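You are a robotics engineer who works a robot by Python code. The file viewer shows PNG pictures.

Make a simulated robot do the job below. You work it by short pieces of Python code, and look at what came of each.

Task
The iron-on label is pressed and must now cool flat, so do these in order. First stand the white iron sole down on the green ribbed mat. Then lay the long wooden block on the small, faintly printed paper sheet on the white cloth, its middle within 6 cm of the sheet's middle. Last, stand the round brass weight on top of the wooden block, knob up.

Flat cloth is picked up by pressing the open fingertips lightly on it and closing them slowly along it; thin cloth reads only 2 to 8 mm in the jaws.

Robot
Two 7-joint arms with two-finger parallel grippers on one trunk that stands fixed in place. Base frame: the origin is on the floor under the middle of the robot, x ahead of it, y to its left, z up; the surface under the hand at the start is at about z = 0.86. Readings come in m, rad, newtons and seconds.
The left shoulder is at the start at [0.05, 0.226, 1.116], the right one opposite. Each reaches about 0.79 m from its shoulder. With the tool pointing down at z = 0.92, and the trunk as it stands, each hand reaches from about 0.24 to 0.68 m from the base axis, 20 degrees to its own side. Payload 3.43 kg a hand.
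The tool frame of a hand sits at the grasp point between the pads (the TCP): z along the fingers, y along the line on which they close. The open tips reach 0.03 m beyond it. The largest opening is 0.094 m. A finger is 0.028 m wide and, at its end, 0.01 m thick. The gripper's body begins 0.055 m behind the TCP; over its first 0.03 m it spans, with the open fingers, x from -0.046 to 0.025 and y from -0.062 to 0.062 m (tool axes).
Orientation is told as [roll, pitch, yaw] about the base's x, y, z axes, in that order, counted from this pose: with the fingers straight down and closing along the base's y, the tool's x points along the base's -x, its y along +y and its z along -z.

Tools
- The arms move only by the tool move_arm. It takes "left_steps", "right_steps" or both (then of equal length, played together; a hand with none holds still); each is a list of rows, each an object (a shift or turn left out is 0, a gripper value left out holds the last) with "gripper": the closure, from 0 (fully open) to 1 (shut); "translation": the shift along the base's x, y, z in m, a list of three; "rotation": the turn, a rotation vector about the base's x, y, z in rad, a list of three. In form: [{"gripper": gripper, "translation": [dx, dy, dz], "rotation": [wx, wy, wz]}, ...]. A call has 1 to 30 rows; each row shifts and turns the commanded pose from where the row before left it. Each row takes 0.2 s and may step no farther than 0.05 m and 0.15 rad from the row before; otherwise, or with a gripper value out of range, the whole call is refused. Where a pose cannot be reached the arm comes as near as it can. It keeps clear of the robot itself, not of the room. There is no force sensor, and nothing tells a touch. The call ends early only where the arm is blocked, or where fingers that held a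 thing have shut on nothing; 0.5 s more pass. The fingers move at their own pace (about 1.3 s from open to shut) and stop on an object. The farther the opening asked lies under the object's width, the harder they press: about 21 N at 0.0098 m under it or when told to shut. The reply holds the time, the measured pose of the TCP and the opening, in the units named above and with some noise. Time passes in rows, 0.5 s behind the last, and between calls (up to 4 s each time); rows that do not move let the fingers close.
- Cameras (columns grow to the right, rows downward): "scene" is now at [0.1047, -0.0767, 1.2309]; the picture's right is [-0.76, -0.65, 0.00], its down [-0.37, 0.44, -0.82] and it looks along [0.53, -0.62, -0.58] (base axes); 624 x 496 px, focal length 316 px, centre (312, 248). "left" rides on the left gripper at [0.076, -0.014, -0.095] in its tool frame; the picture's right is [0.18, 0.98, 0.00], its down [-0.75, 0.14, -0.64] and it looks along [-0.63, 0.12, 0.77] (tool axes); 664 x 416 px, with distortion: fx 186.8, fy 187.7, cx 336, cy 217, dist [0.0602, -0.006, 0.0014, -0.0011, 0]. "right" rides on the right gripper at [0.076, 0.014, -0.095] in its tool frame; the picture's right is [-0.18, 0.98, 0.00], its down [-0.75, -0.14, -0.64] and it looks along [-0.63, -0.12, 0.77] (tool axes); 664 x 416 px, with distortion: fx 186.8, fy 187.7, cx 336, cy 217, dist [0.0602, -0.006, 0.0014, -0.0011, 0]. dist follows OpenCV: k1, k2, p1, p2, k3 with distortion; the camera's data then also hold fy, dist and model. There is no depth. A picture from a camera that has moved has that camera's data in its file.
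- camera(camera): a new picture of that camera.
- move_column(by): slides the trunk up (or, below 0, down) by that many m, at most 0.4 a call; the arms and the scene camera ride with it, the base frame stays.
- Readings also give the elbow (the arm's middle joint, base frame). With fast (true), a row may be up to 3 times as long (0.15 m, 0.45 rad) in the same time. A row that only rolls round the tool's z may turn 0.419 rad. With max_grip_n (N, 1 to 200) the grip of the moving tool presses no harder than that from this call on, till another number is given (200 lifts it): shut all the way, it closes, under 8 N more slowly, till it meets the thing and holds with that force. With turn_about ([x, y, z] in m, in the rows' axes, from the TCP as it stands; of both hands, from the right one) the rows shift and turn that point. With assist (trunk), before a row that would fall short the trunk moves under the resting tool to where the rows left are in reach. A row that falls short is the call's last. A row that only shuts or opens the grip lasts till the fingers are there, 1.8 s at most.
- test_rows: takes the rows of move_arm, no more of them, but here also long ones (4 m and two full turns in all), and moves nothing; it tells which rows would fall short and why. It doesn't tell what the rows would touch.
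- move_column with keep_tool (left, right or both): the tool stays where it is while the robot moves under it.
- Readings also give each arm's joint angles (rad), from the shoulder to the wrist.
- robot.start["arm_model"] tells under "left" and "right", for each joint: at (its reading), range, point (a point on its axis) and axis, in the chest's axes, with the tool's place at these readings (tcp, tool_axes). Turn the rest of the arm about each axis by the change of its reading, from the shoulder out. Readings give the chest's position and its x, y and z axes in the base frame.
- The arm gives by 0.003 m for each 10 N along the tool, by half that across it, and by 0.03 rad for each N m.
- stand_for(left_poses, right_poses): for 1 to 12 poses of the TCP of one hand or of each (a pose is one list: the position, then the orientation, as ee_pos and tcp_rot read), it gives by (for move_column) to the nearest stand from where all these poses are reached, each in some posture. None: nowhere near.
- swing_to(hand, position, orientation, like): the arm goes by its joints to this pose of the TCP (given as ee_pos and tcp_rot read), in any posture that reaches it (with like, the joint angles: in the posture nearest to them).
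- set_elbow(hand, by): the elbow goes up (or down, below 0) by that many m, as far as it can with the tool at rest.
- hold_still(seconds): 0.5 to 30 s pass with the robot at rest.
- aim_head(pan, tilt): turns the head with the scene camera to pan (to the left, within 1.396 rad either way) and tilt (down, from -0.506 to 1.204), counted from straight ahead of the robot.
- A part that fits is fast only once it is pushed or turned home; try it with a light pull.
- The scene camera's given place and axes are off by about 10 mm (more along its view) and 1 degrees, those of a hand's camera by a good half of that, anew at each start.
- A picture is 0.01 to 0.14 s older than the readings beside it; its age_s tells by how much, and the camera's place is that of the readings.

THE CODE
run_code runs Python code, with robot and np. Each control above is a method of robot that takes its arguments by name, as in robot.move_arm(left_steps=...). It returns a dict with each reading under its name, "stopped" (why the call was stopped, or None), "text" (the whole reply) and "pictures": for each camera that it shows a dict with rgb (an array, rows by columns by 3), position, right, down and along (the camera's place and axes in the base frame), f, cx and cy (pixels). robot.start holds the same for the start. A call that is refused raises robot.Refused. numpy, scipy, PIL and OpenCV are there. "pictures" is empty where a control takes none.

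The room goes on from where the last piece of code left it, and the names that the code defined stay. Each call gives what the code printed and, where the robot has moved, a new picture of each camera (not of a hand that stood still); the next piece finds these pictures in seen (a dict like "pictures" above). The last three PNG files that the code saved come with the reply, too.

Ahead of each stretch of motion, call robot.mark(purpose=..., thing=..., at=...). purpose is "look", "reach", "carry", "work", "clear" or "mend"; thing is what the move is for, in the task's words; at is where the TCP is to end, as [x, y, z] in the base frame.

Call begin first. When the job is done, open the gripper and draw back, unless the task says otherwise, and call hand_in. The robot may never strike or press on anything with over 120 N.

Request:
begin()

```text
The code runs in /workdir/runs/start0.
t: 0.0
left_ee_pos: [0.4078, -0.0318, 1.157]
left_tcp_rot: [-0.002, 0.001, -0.001]
left_grip_width: 0.094
left_joint angles: [2.203, 0.098, -1.656, 1.312, -0.955, 1.71, -1.911]
left_elbow: [0.2954, 0.2368, 1.2932]
right_ee_pos: [0.2826, -0.2976, 1.1614]
right_tcp_rot: [0.001, -0.001, 0.001]
right_grip_width: 0.0937
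right_joint angles: [0.093, 2.182, 0.485, 2.072, -0.754, 1.703, -2.454]
right_elbow: [0.0539, -0.4683, 1.298]
trunk travel left (down, up): [-0.143, 0.123]
chest position: [0.0, -0.0007, 1.1161]
chest axes: [[1.0, 0.0002, 0.0], [-0.0002, 1.0, 0.0], [0.0, 0.0, 1.0]]
head pan, tilt: [-0.869, 0.614]
at 0 s; pictures: scene, right, left
```

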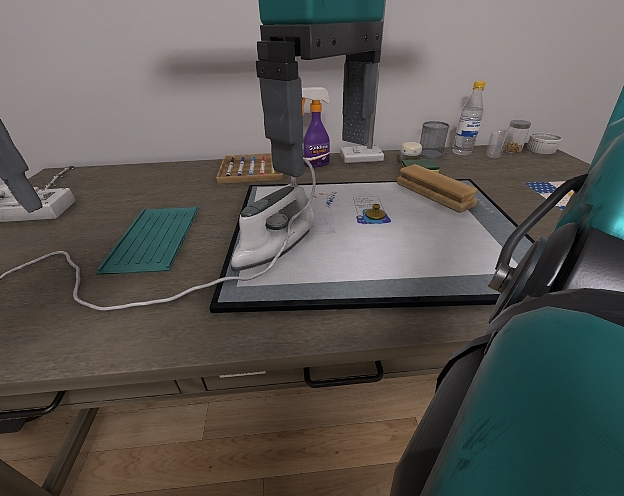

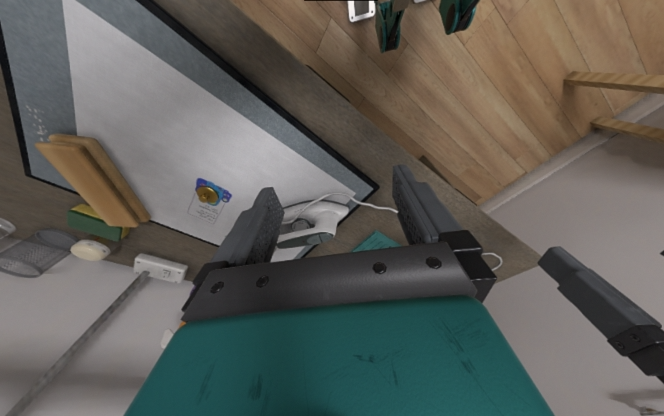

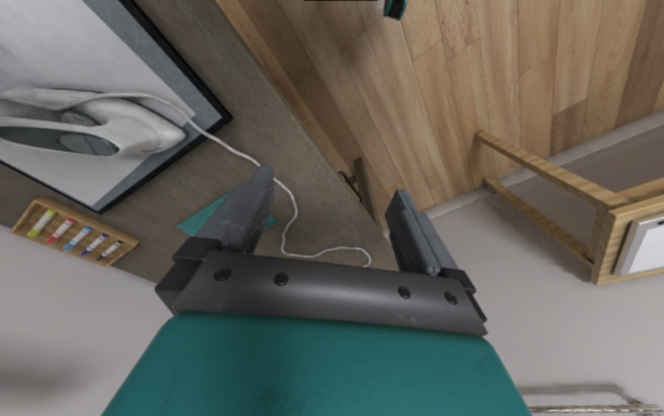

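```python
import numpy as np, cv2, json
from PIL import Image
S=robot.start
print(S.keys())
for k,p in S['pictures'].items():
    print(k,{a:(b if a!='rgb' else b.shape) for a,b in p.items()})
print(S['arm_model'])
def save(rgb,name,box=None,s=3):
    im=Image.fromarray(np.asarray(rgb).astype(np.uint8))
    if box: im=im.crop(box)
    im=im.resize((int(im.width*s),int(im.height*s)),Image.BICUBIC); im.save(name)
save(S['pictures']['scene']['rgb'],'a.png',(200,140,520,330),4)
save(S['pictures']['right']['rgb'],'b.png',(0,100,400,300),3.5)
save(S['pictures']['left']['rgb'],'c.png',(0,30,400,300),3.5)
```

```text
dict_keys(['stopped', 'text', 't', 'left_ee_pos', 'left_tcp_rot', 'left_grip_width', 'left_joint angles', 'left_elbow', 'right_ee_pos', 'right_tcp_rot', 'right_grip_width', 'right_joint angles', 'right_elbow', 'trunk travel left (down, up)', 'chest position', 'chest axes', 'head pan, tilt', 'pictures', 'arm_model'])
scene {'position': array([ 0.1047, -0.0767,  1.2309]), 'right': array([-0.7642, -0.645 ,  0.    ]), 'down': array([-0.3716,  0.4402, -0.8174]), 'along': array([ 0.5272, -0.6246, -0.5761]), 'f': 316.1, 'cx': 312.0, 'cy': 248.0, 'age_s': 0.091, 'rgb': (496, 624, 3)}
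right {'position': array([ 0.2076, -0.2812,  1.2573]), 'right': array([1.840e-01, 9.829e-01, 3.000e-04]), 'down': array([ 0.7533, -0.1413,  0.6424]), 'along': array([ 0.6315, -0.118 , -0.7664]), 'f': 186.8, 'cx': 336.0, 'cy': 217.0, 'fy': 187.7, 'dist': array([ 0.0602, -0.006 ,  0.0014, -0.0011,  0.    ]), 'model': 'radial', 'age_s': 0.075, 'rgb': (416, 664, 3)}
left {'position': array([ 0.3315, -0.0464,  1.2518]), 'right': array([-1.838e-01,  9.829e-01, -1.000e-04]), 'down': array([0.7538, 0.1411, 0.6417]), 'along': array([ 0.6309,  0.1179, -0.7669]), 'f': 186.8, 'cx': 336.0, 'cy': 217.0, 'fy': 187.7, 'dist': array([ 0.0602, -0.006 ,  0.0014, -0.0011,  0.    ]), 'model': 'radial', 'age_s': 0.095, 'rgb': (416, 664, 3)}
{'left': {'at': [2.20278, 0.09791, -1.65597, 1.31196, -0.95522, 1.71042, -1.91044], 'range': [[-1.15192, 2.96706], [-0.40143, 2.56563], [-2.56563, 2.56563], [0.03491, 2.51327], [-2.86234, 2.86234], [-2.00713, 2.00713], [-3.00197, 3.00197]], 'point': [[0.05, 0.1612, 0.0], [0.05, 0.2256, 0.0], [0.1232, 0.2345, 0.0536], [0.2965, 0.2355, 0.1784], [0.3425, 0.1546, 0.203], [0.4085, -0.032, 0.2309], [0.4084, -0.032, 0.1759]], 'axis': [[0.0, -1.0, 0.0], [-0.5907, 0.0, 0.8069], [-0.803, -0.0978, -0.5879], [0.5819, 0.0847, -0.8089], [-0.3301, 0.9335, -0.1398], [0.9428, 0.3333, -0.0008], [0.0006, 0.0009, 1.0]], 'slides': [False, False, False, False, False, False, False], 'tcp': [0.4083, -0.0322, 0.0409], 'tool_axes': [[-1.0, -0.0001, 0.0006], [-0.0001, 1.0, -0.0009], [-0.0006, -0.0009, -1.0]]}, 'right': {'at': [0.09285, 2.18149, 0.48607, 2.0724, -0.75311, 1.70257, -2.45463], 'range': [[-1.15192, 2.96706], [-0.40143, 2.56563], [-2.56563, 2.56563], [0.03491, 2.51327], [-2.86234, 2.86234], [-2.00713, 2.00713], [-3.00197, 3.00197]], 'point': [[0.05, -0.1612, 0.0], [0.05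, -0.2256, 0.0], [0.0452, -0.3003, 0.052], [0.0507, -0.4692, 0.1827], [0.13, -0.4218, 0.2095], [0.2833, -0.2961, 0.2358], [0.2833, -0.2961, 0.1808]], 'axis': [[0.0, -1.0, 0.0], [-0.9957, 0.0, -0.0927], [-0.0532, -0.8193, 0.5709], [-0.5323, 0.507, 0.678], [0.7664, 0.6288, 0.1315], [-0.6343, 0.7731, -0.0001], [0.0001, 0.0, -1.0]], 'slides': [False, False, False, False, False, False, False], 'tcp': [0.2833, -0.2961, 0.0458], 'tool_axes': [[-1.0, -0.0002, -0.0001], [-0.0002, 1.0, 0.0], [0.0001, 0.0, -1.0]]}}
at 0 s; pictures: a.png, b.png, c.png
```

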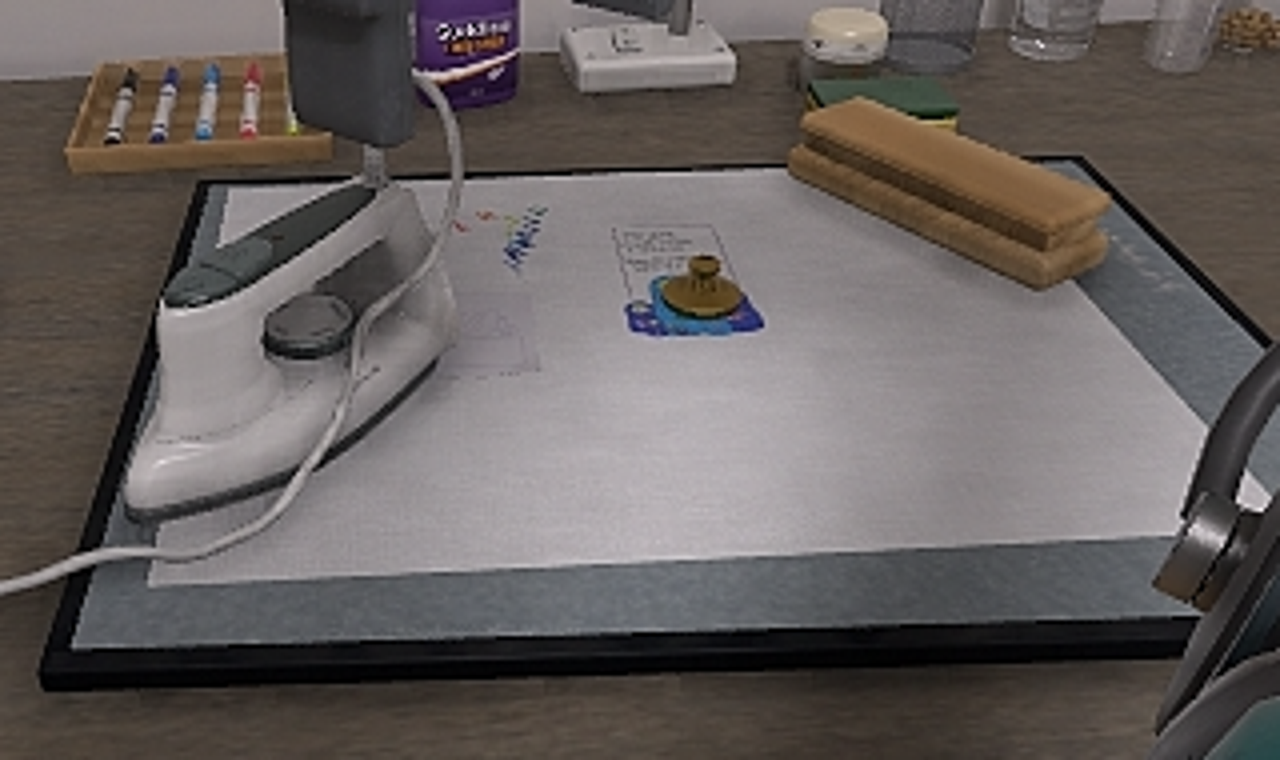

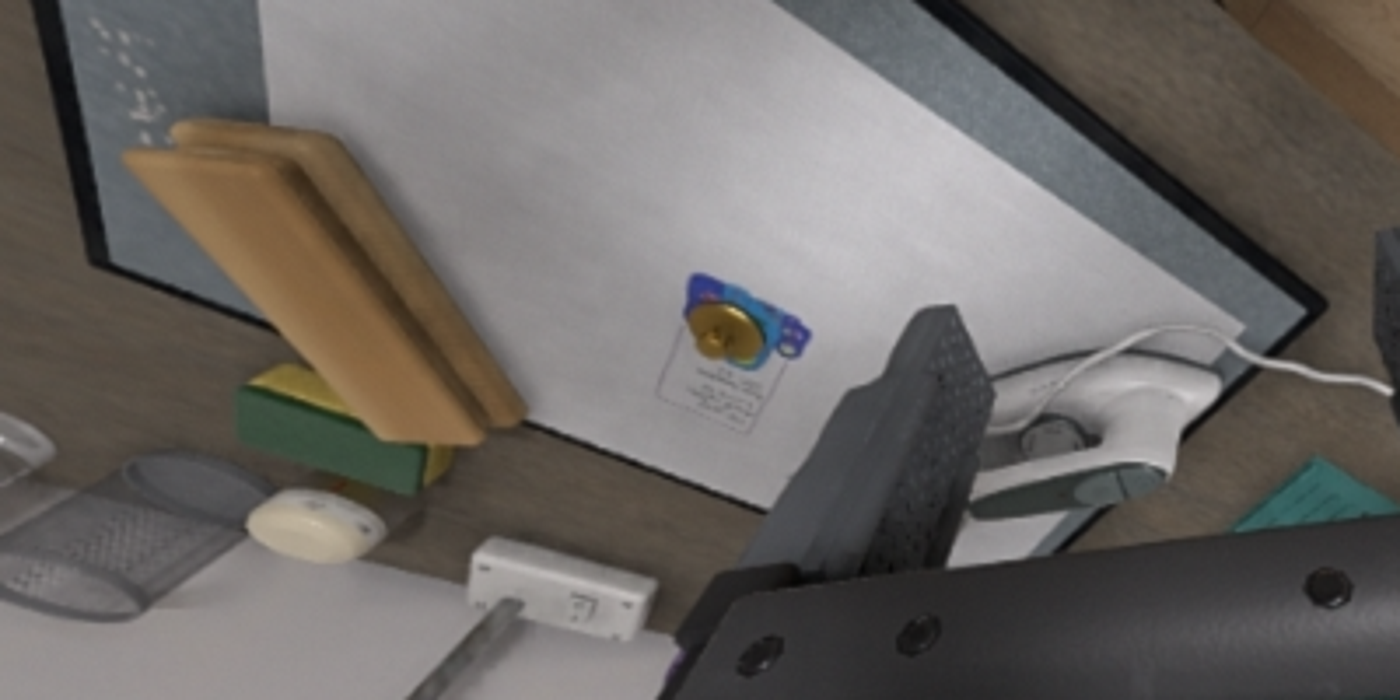

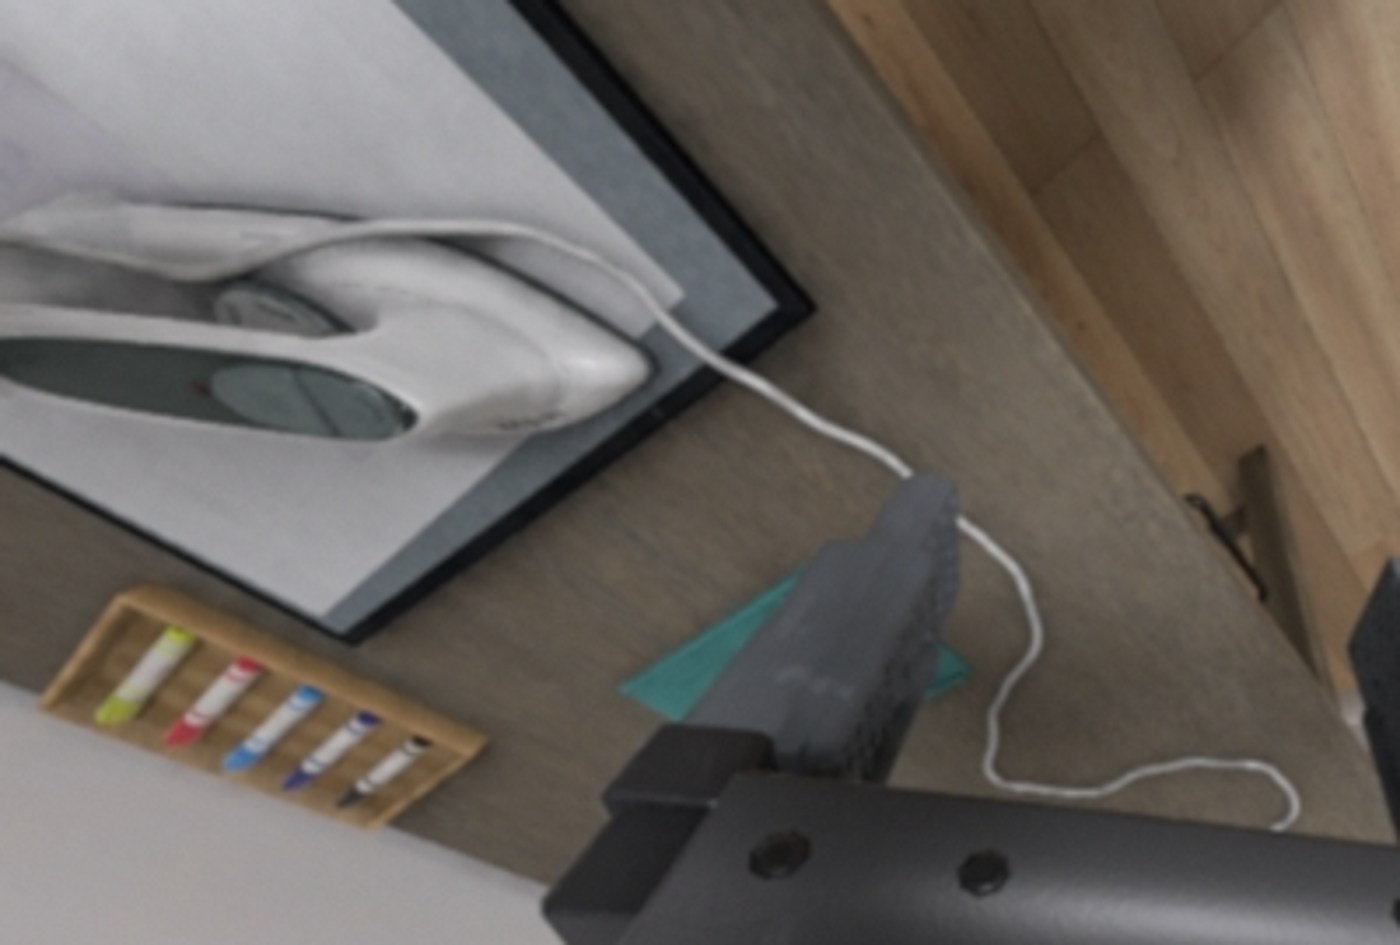

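```python
def proj(p,P):
    P=np.atleast_2d(P).astype(float); d=P-p['position']
    x=d@p['right']; y=d@p['down']; z=d@p['along']
    x=x/z;y=y/z
    if 'dist' in p:
        k1,k2,p1,p2,k3=p['dist']; r2=x*x+y*y; rad=1+k1*r2+k2*r2**2+k3*r2**3
        xd=x*rad+2*p1*x*y+p2*(r2+2*x*x); yd=y*rad+p1*(r2+2*y*y)+2*p2*x*y
        bad=r2>7
        xd[bad]=1e3
        x,y=xd,yd
    u=np.stack([p['cx']+p['f']*x,p['cy']+p.get('fy',p['f'])*y],-1)
    u[z<=0]=-1e4
    return u
def ray(p,uv):
    uv=np.array(uv,float)
    x=(uv[0]-p['cx'])/p['f']; y=(uv[1]-p['cy'])/p.get('fy',p['f'])
    if 'dist' in p:
        k1,k2,p1,p2,k3=p['dist']; x0,y0=x,y
        for i in range(50):
            r2=x*x+y*y; rad=1+k1*r2+k2*r2**2+k3*r2**3
            x=(x0-2*p1*x*y-p2*(r2+2*x*x))/rad; y=(y0-p1*(r2+2*y*y)-2*p2*x*y)/rad
    d=x*p['right']+y*p['down']+p['along']; return d/np.linalg.norm(d)
def onz(p,uv,z):
    d=ray(p,uv); t=(z-p['position'][2])/d[2]; return p['position']+t*d
def tri(obs):
    A=np.zeros((3,3));b=np.zeros(3)
    for p,uv in obs:
        d=ray(p,uv);M=np.eye(3)-np.outer(d,d);A+=M;b+=M@p['position']
    X=np.linalg.solve(A,b)
    return X,[np.round(proj(p,X)[0]-uv,1) for p,uv in obs]
def ortho(p,z,xr,yr,res=0.001,name=None,grid=0.05):
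    # image: up = +x, left = +y
    xs=np.arange(xr[1],xr[0],-res); ys=np.arange(yr[1],yr[0],-res)
    X,Y=np.meshgrid(xs,ys,indexing='ij')
    uv=proj(p,np.stack([X.ravel(),Y.ravel(),np.full(X.size,z)],1)).reshape(*X.shape,2).astype(np.float32)
    im=cv2.remap(np.ascontiguousarray(p['rgb']).astype(np.uint8),uv[...,0],uv[...,1],cv2.INTER_CUBIC)
    if grid:
        o=im.copy()
        for x in np.arange(np.ceil(xr[0]/grid)*grid,xr[1],grid):
            r=int(round((xr[1]-x)/res)); cv2.line(o,(0,r),(im.shape[1],r),(255,255,0),1); cv2.putText(im,'%.2f'%x,(2,r-2),0,0.4,(255,0,0),1); cv2.putText(o,'%.2f'%x,(2,r-2),0,0.4,(255,0,0),1)
        for y in np.arange(np.ceil(yr[0]/grid)*grid,yr[1],grid):
            c=int(round((yr[1]-y)/res)); cv2.line(o,(c,0),(c,im.shape[0]),(255,255,0),1); cv2.putText(im,'%.2f'%y,(c+2,12),0,0.4,(255,0,0),1); cv2.putText(o,'%.2f'%y,(c+2,12),0,0.4,(255,0,0),1)
        im=cv2.addWeighted(im,0.75,o,0.25,0)
    if name: Image.fromarray(im).save(name)
    return im
P0=S['pictures']
for k,n in zip(['scene','right','left'],'abc'):
    ortho(P0[k],0.865,(-0.05,0.95),(-0.95,0.25),0.001,n+'.png')
np.set_printoptions(precision=4,suppress=True)
# board corner near
print(tri([(P0['scene'],(210.5,308)),(P0['right'],(379,186.5)),(P0['left'],(232.5,117.5))]))
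print('weight knob',tri([(P0['scene'],(376.2,205.5)),(P0['right'],(204,198))]))
```

```text
(array([ 0.4493, -0.226 ,  0.8723]), [array([-8.2,  5.2]), array([-1.1, -0.7]), array([-7.8, -1.9])])
weight knob (array([ 0.3665, -0.5752,  0.9451]), [array([-1.7, -0.3]), array([-1.6, -1.2])])
at 0 s; pictures: a.png, b.png, c.png
```

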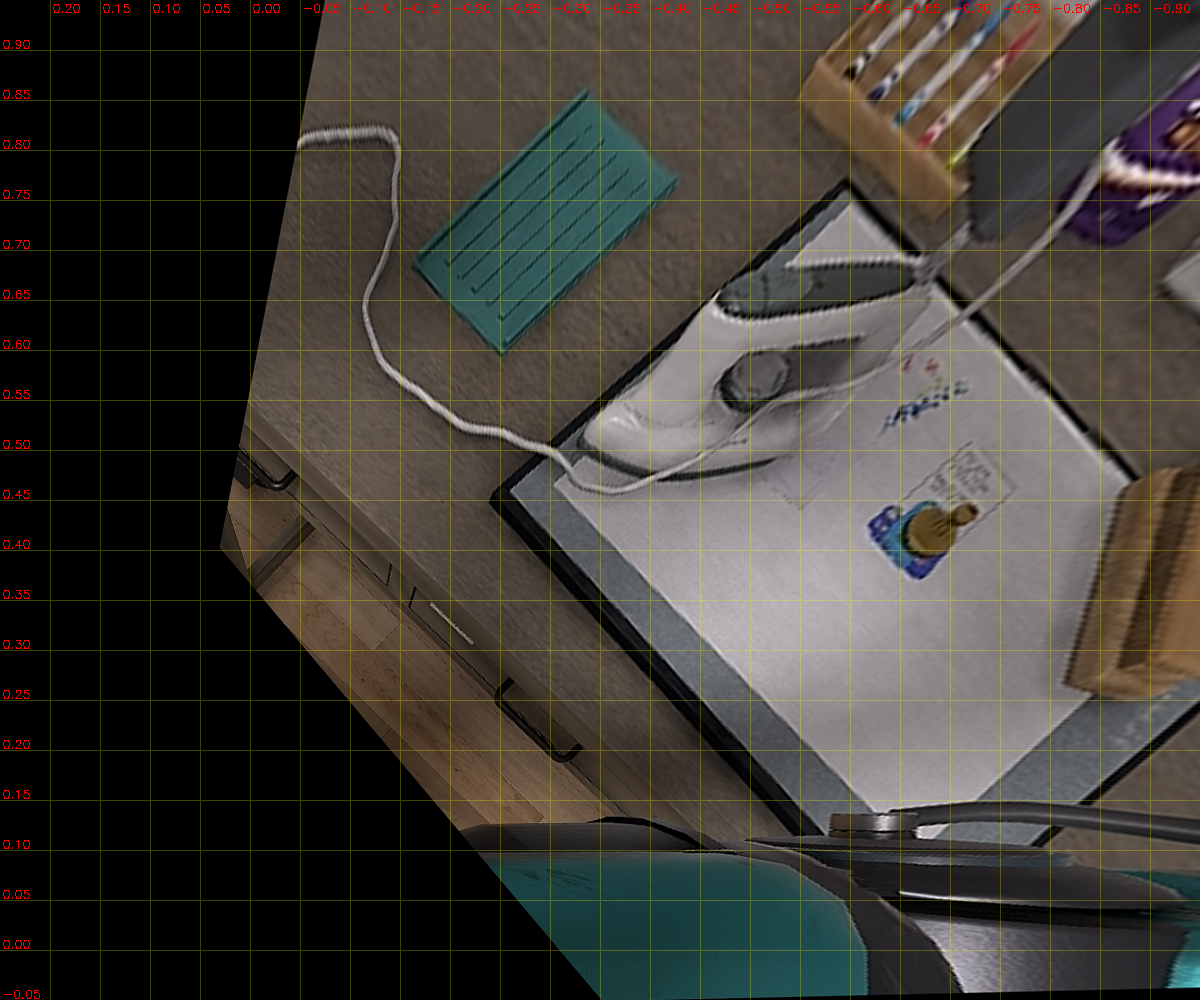

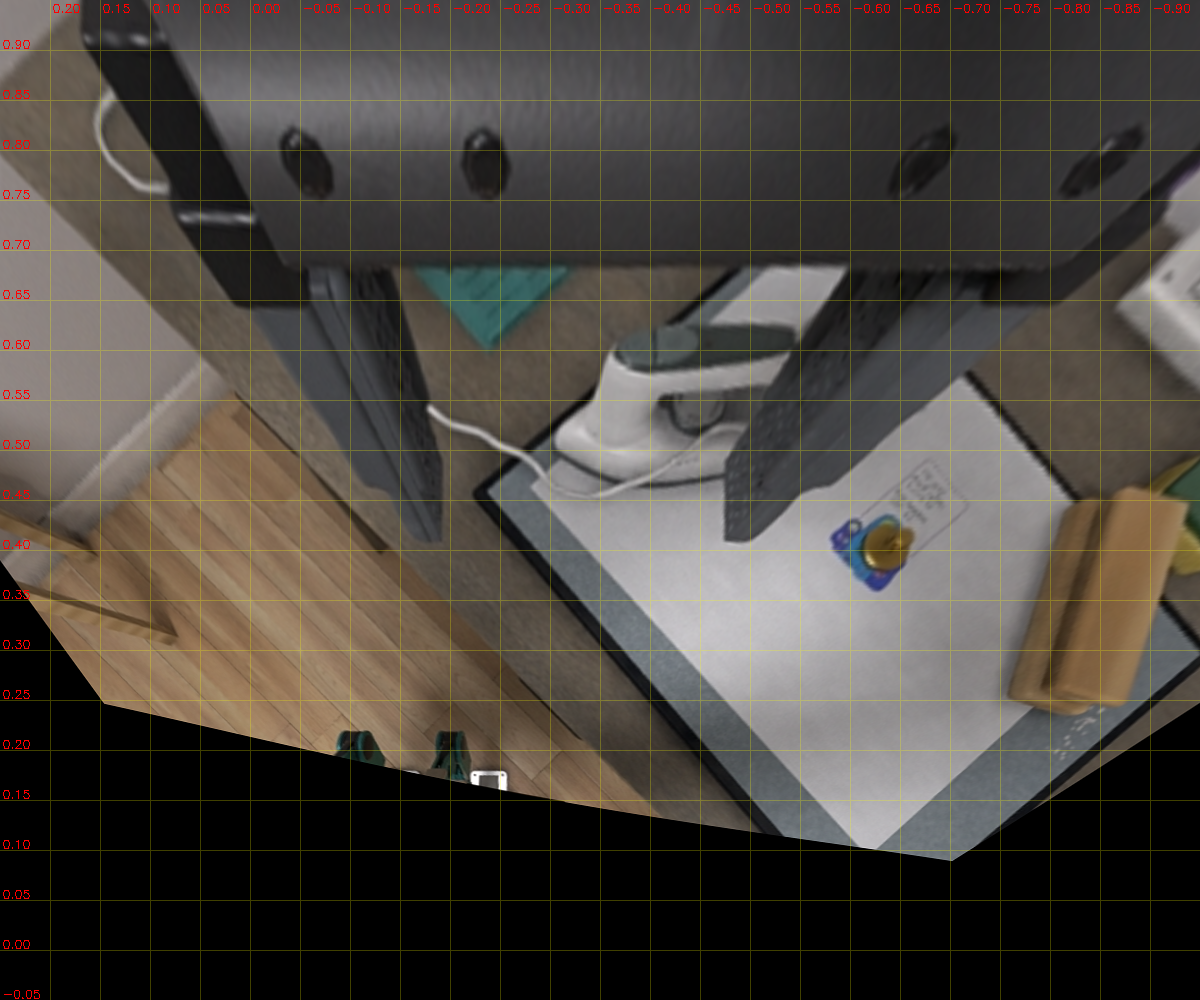

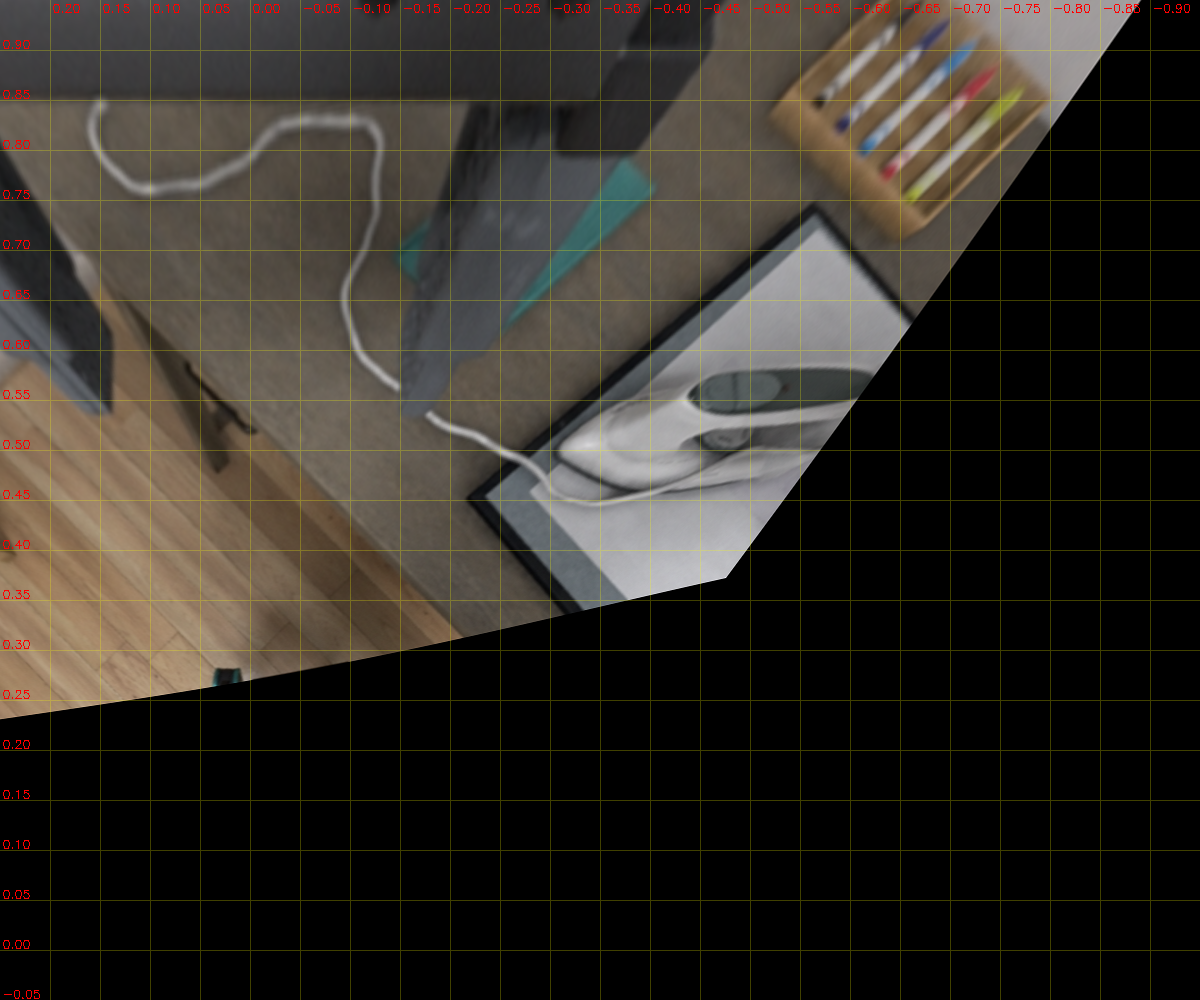

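```python
def snap(cam,n=4):
    ps=[robot.camera(camera=cam)['pictures'][cam] for i in range(n)]
    p=dict(ps[-1]); p['rgb']=np.mean([q['rgb'].astype(float) for q in ps],0).round().astype(np.uint8)
    for k in ['position','right','down','along']: p[k]=np.mean([q[k] for q in ps],0)
    return p
A={c:snap(c,6) for c in ['scene','right','left']}
for c in A: print(c,A[c]['position'],A[c]['along'])
def zoom(p,box,name,s=6,step=10,pts=None,gain=None):
    rgb=p['rgb'] if isinstance(p,dict) else p
    x0,y0,x1,y1=box
    im=cv2.resize(np.ascontiguousarray(rgb[y0:y1,x0:x1]),None,fx=s,fy=s,interpolation=cv2.INTER_CUBIC)
    if gain: im=np.clip((im.astype(float)-gain[0])*255/(gain[1]-gain[0]),0,255).astype(np.uint8)
    for x in range(-(-x0//step)*step,x1,step):
        c=int((x-x0+0.5)*s); cv2.line(im,(c,0),(c,8),(255,0,0),1); cv2.putText(im,str(x),(c-10,20),0,0.35,(255,0,0),1)
        for y in range(-(-y0//step)*step,y1,step):
            r=int((y-y0+0.5)*s); cv2.circle(im,(c,r),1,(255,0,0),-1)
    for y in range(-(-y0//step)*step,y1,step):
        r=int((y-y0+0.5)*s); cv2.putText(im,str(y),(2,r+4),0,0.35,(255,0,0),1)
    if pts is not None:
        for u in pts: cv2.drawMarker(im,(int((u[0]-x0+0.5)*s),int((u[1]-y0+0.5)*s)),(0,255,0),cv2.MARKER_CROSS,9,1)
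    Image.fromarray(im).save(name)
zoom(A['scene'],(200,150,350,320),'a.png',7)
zoom(A['scene'],(330,135,530,260),'b.png',7)
zoom(A['scene'],(0,150,220,320),'c.png',6)
```

```text
scene [ 0.1047 -0.0767  1.2309] [ 0.5272 -0.6246 -0.5761]
right [ 0.2076 -0.2812  1.2573] [ 0.6315 -0.118  -0.7664]
left [ 0.3315 -0.0464  1.2518] [ 0.6309  0.1179 -0.7669]
at 0 s; pictures: a.png, b.png, c.png
```

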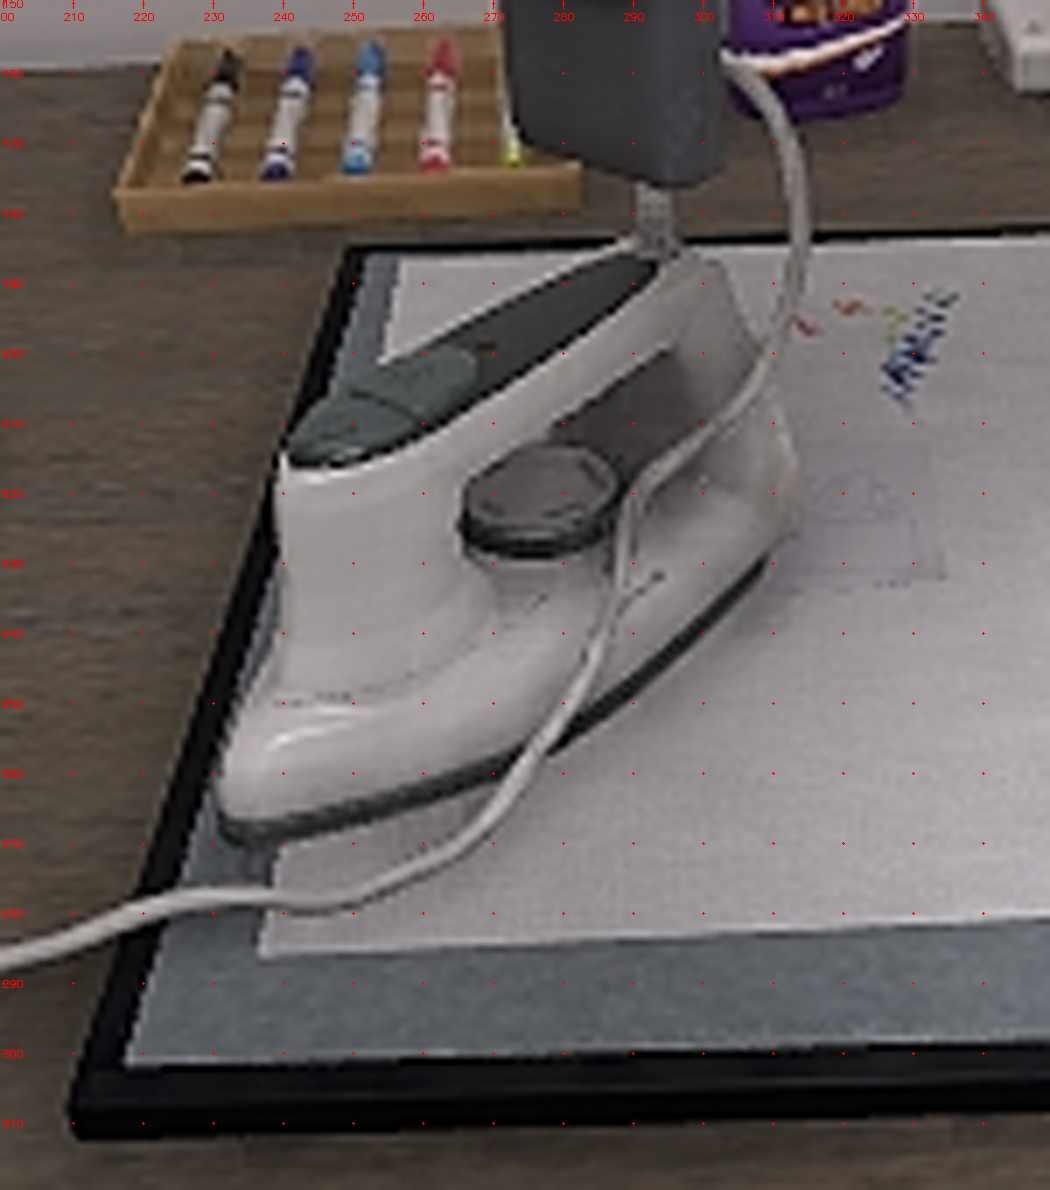

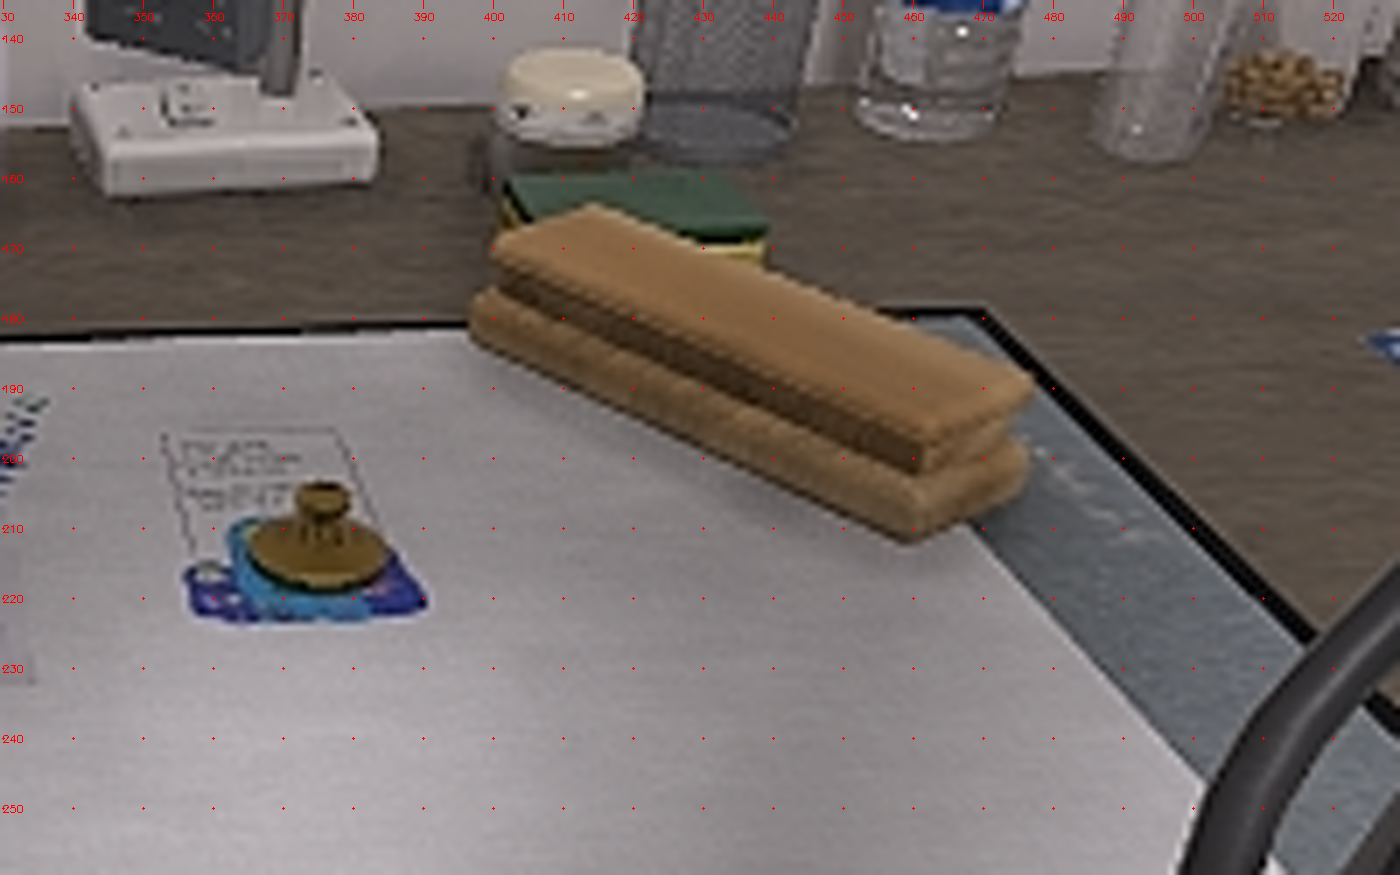

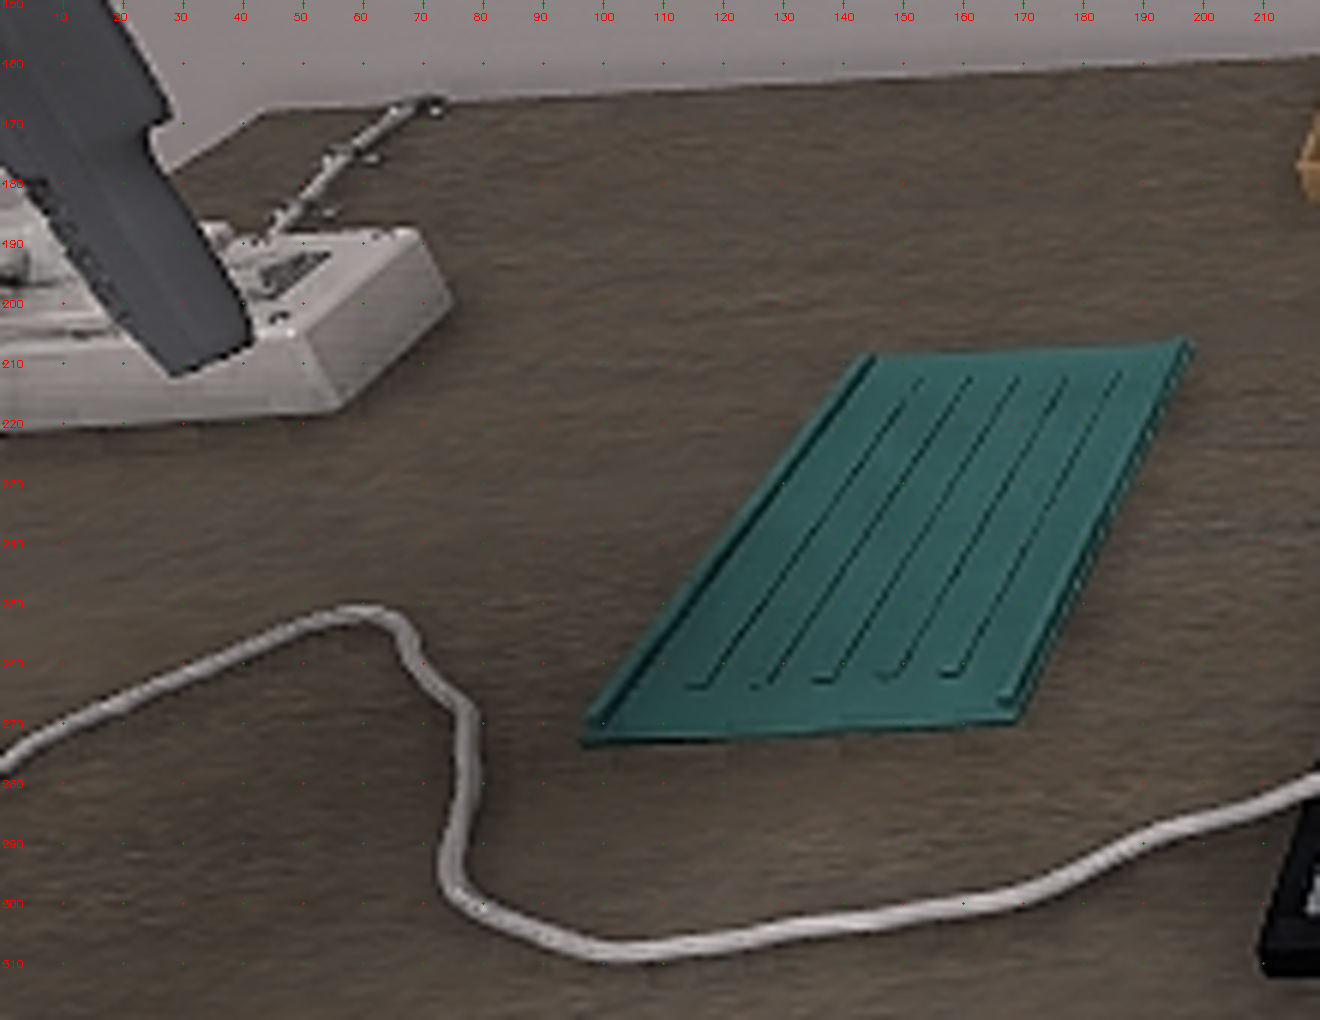

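```python
zoom(A['right'],(10,110,250,295),'a.png',6)
zoom(A['right'],(240,150,420,275),'b.png',7)
zoom(A['left'],(0,70,290,280),'c.png',5)
```

```text
at 0 s; pictures: a.png, b.png, c.png
```

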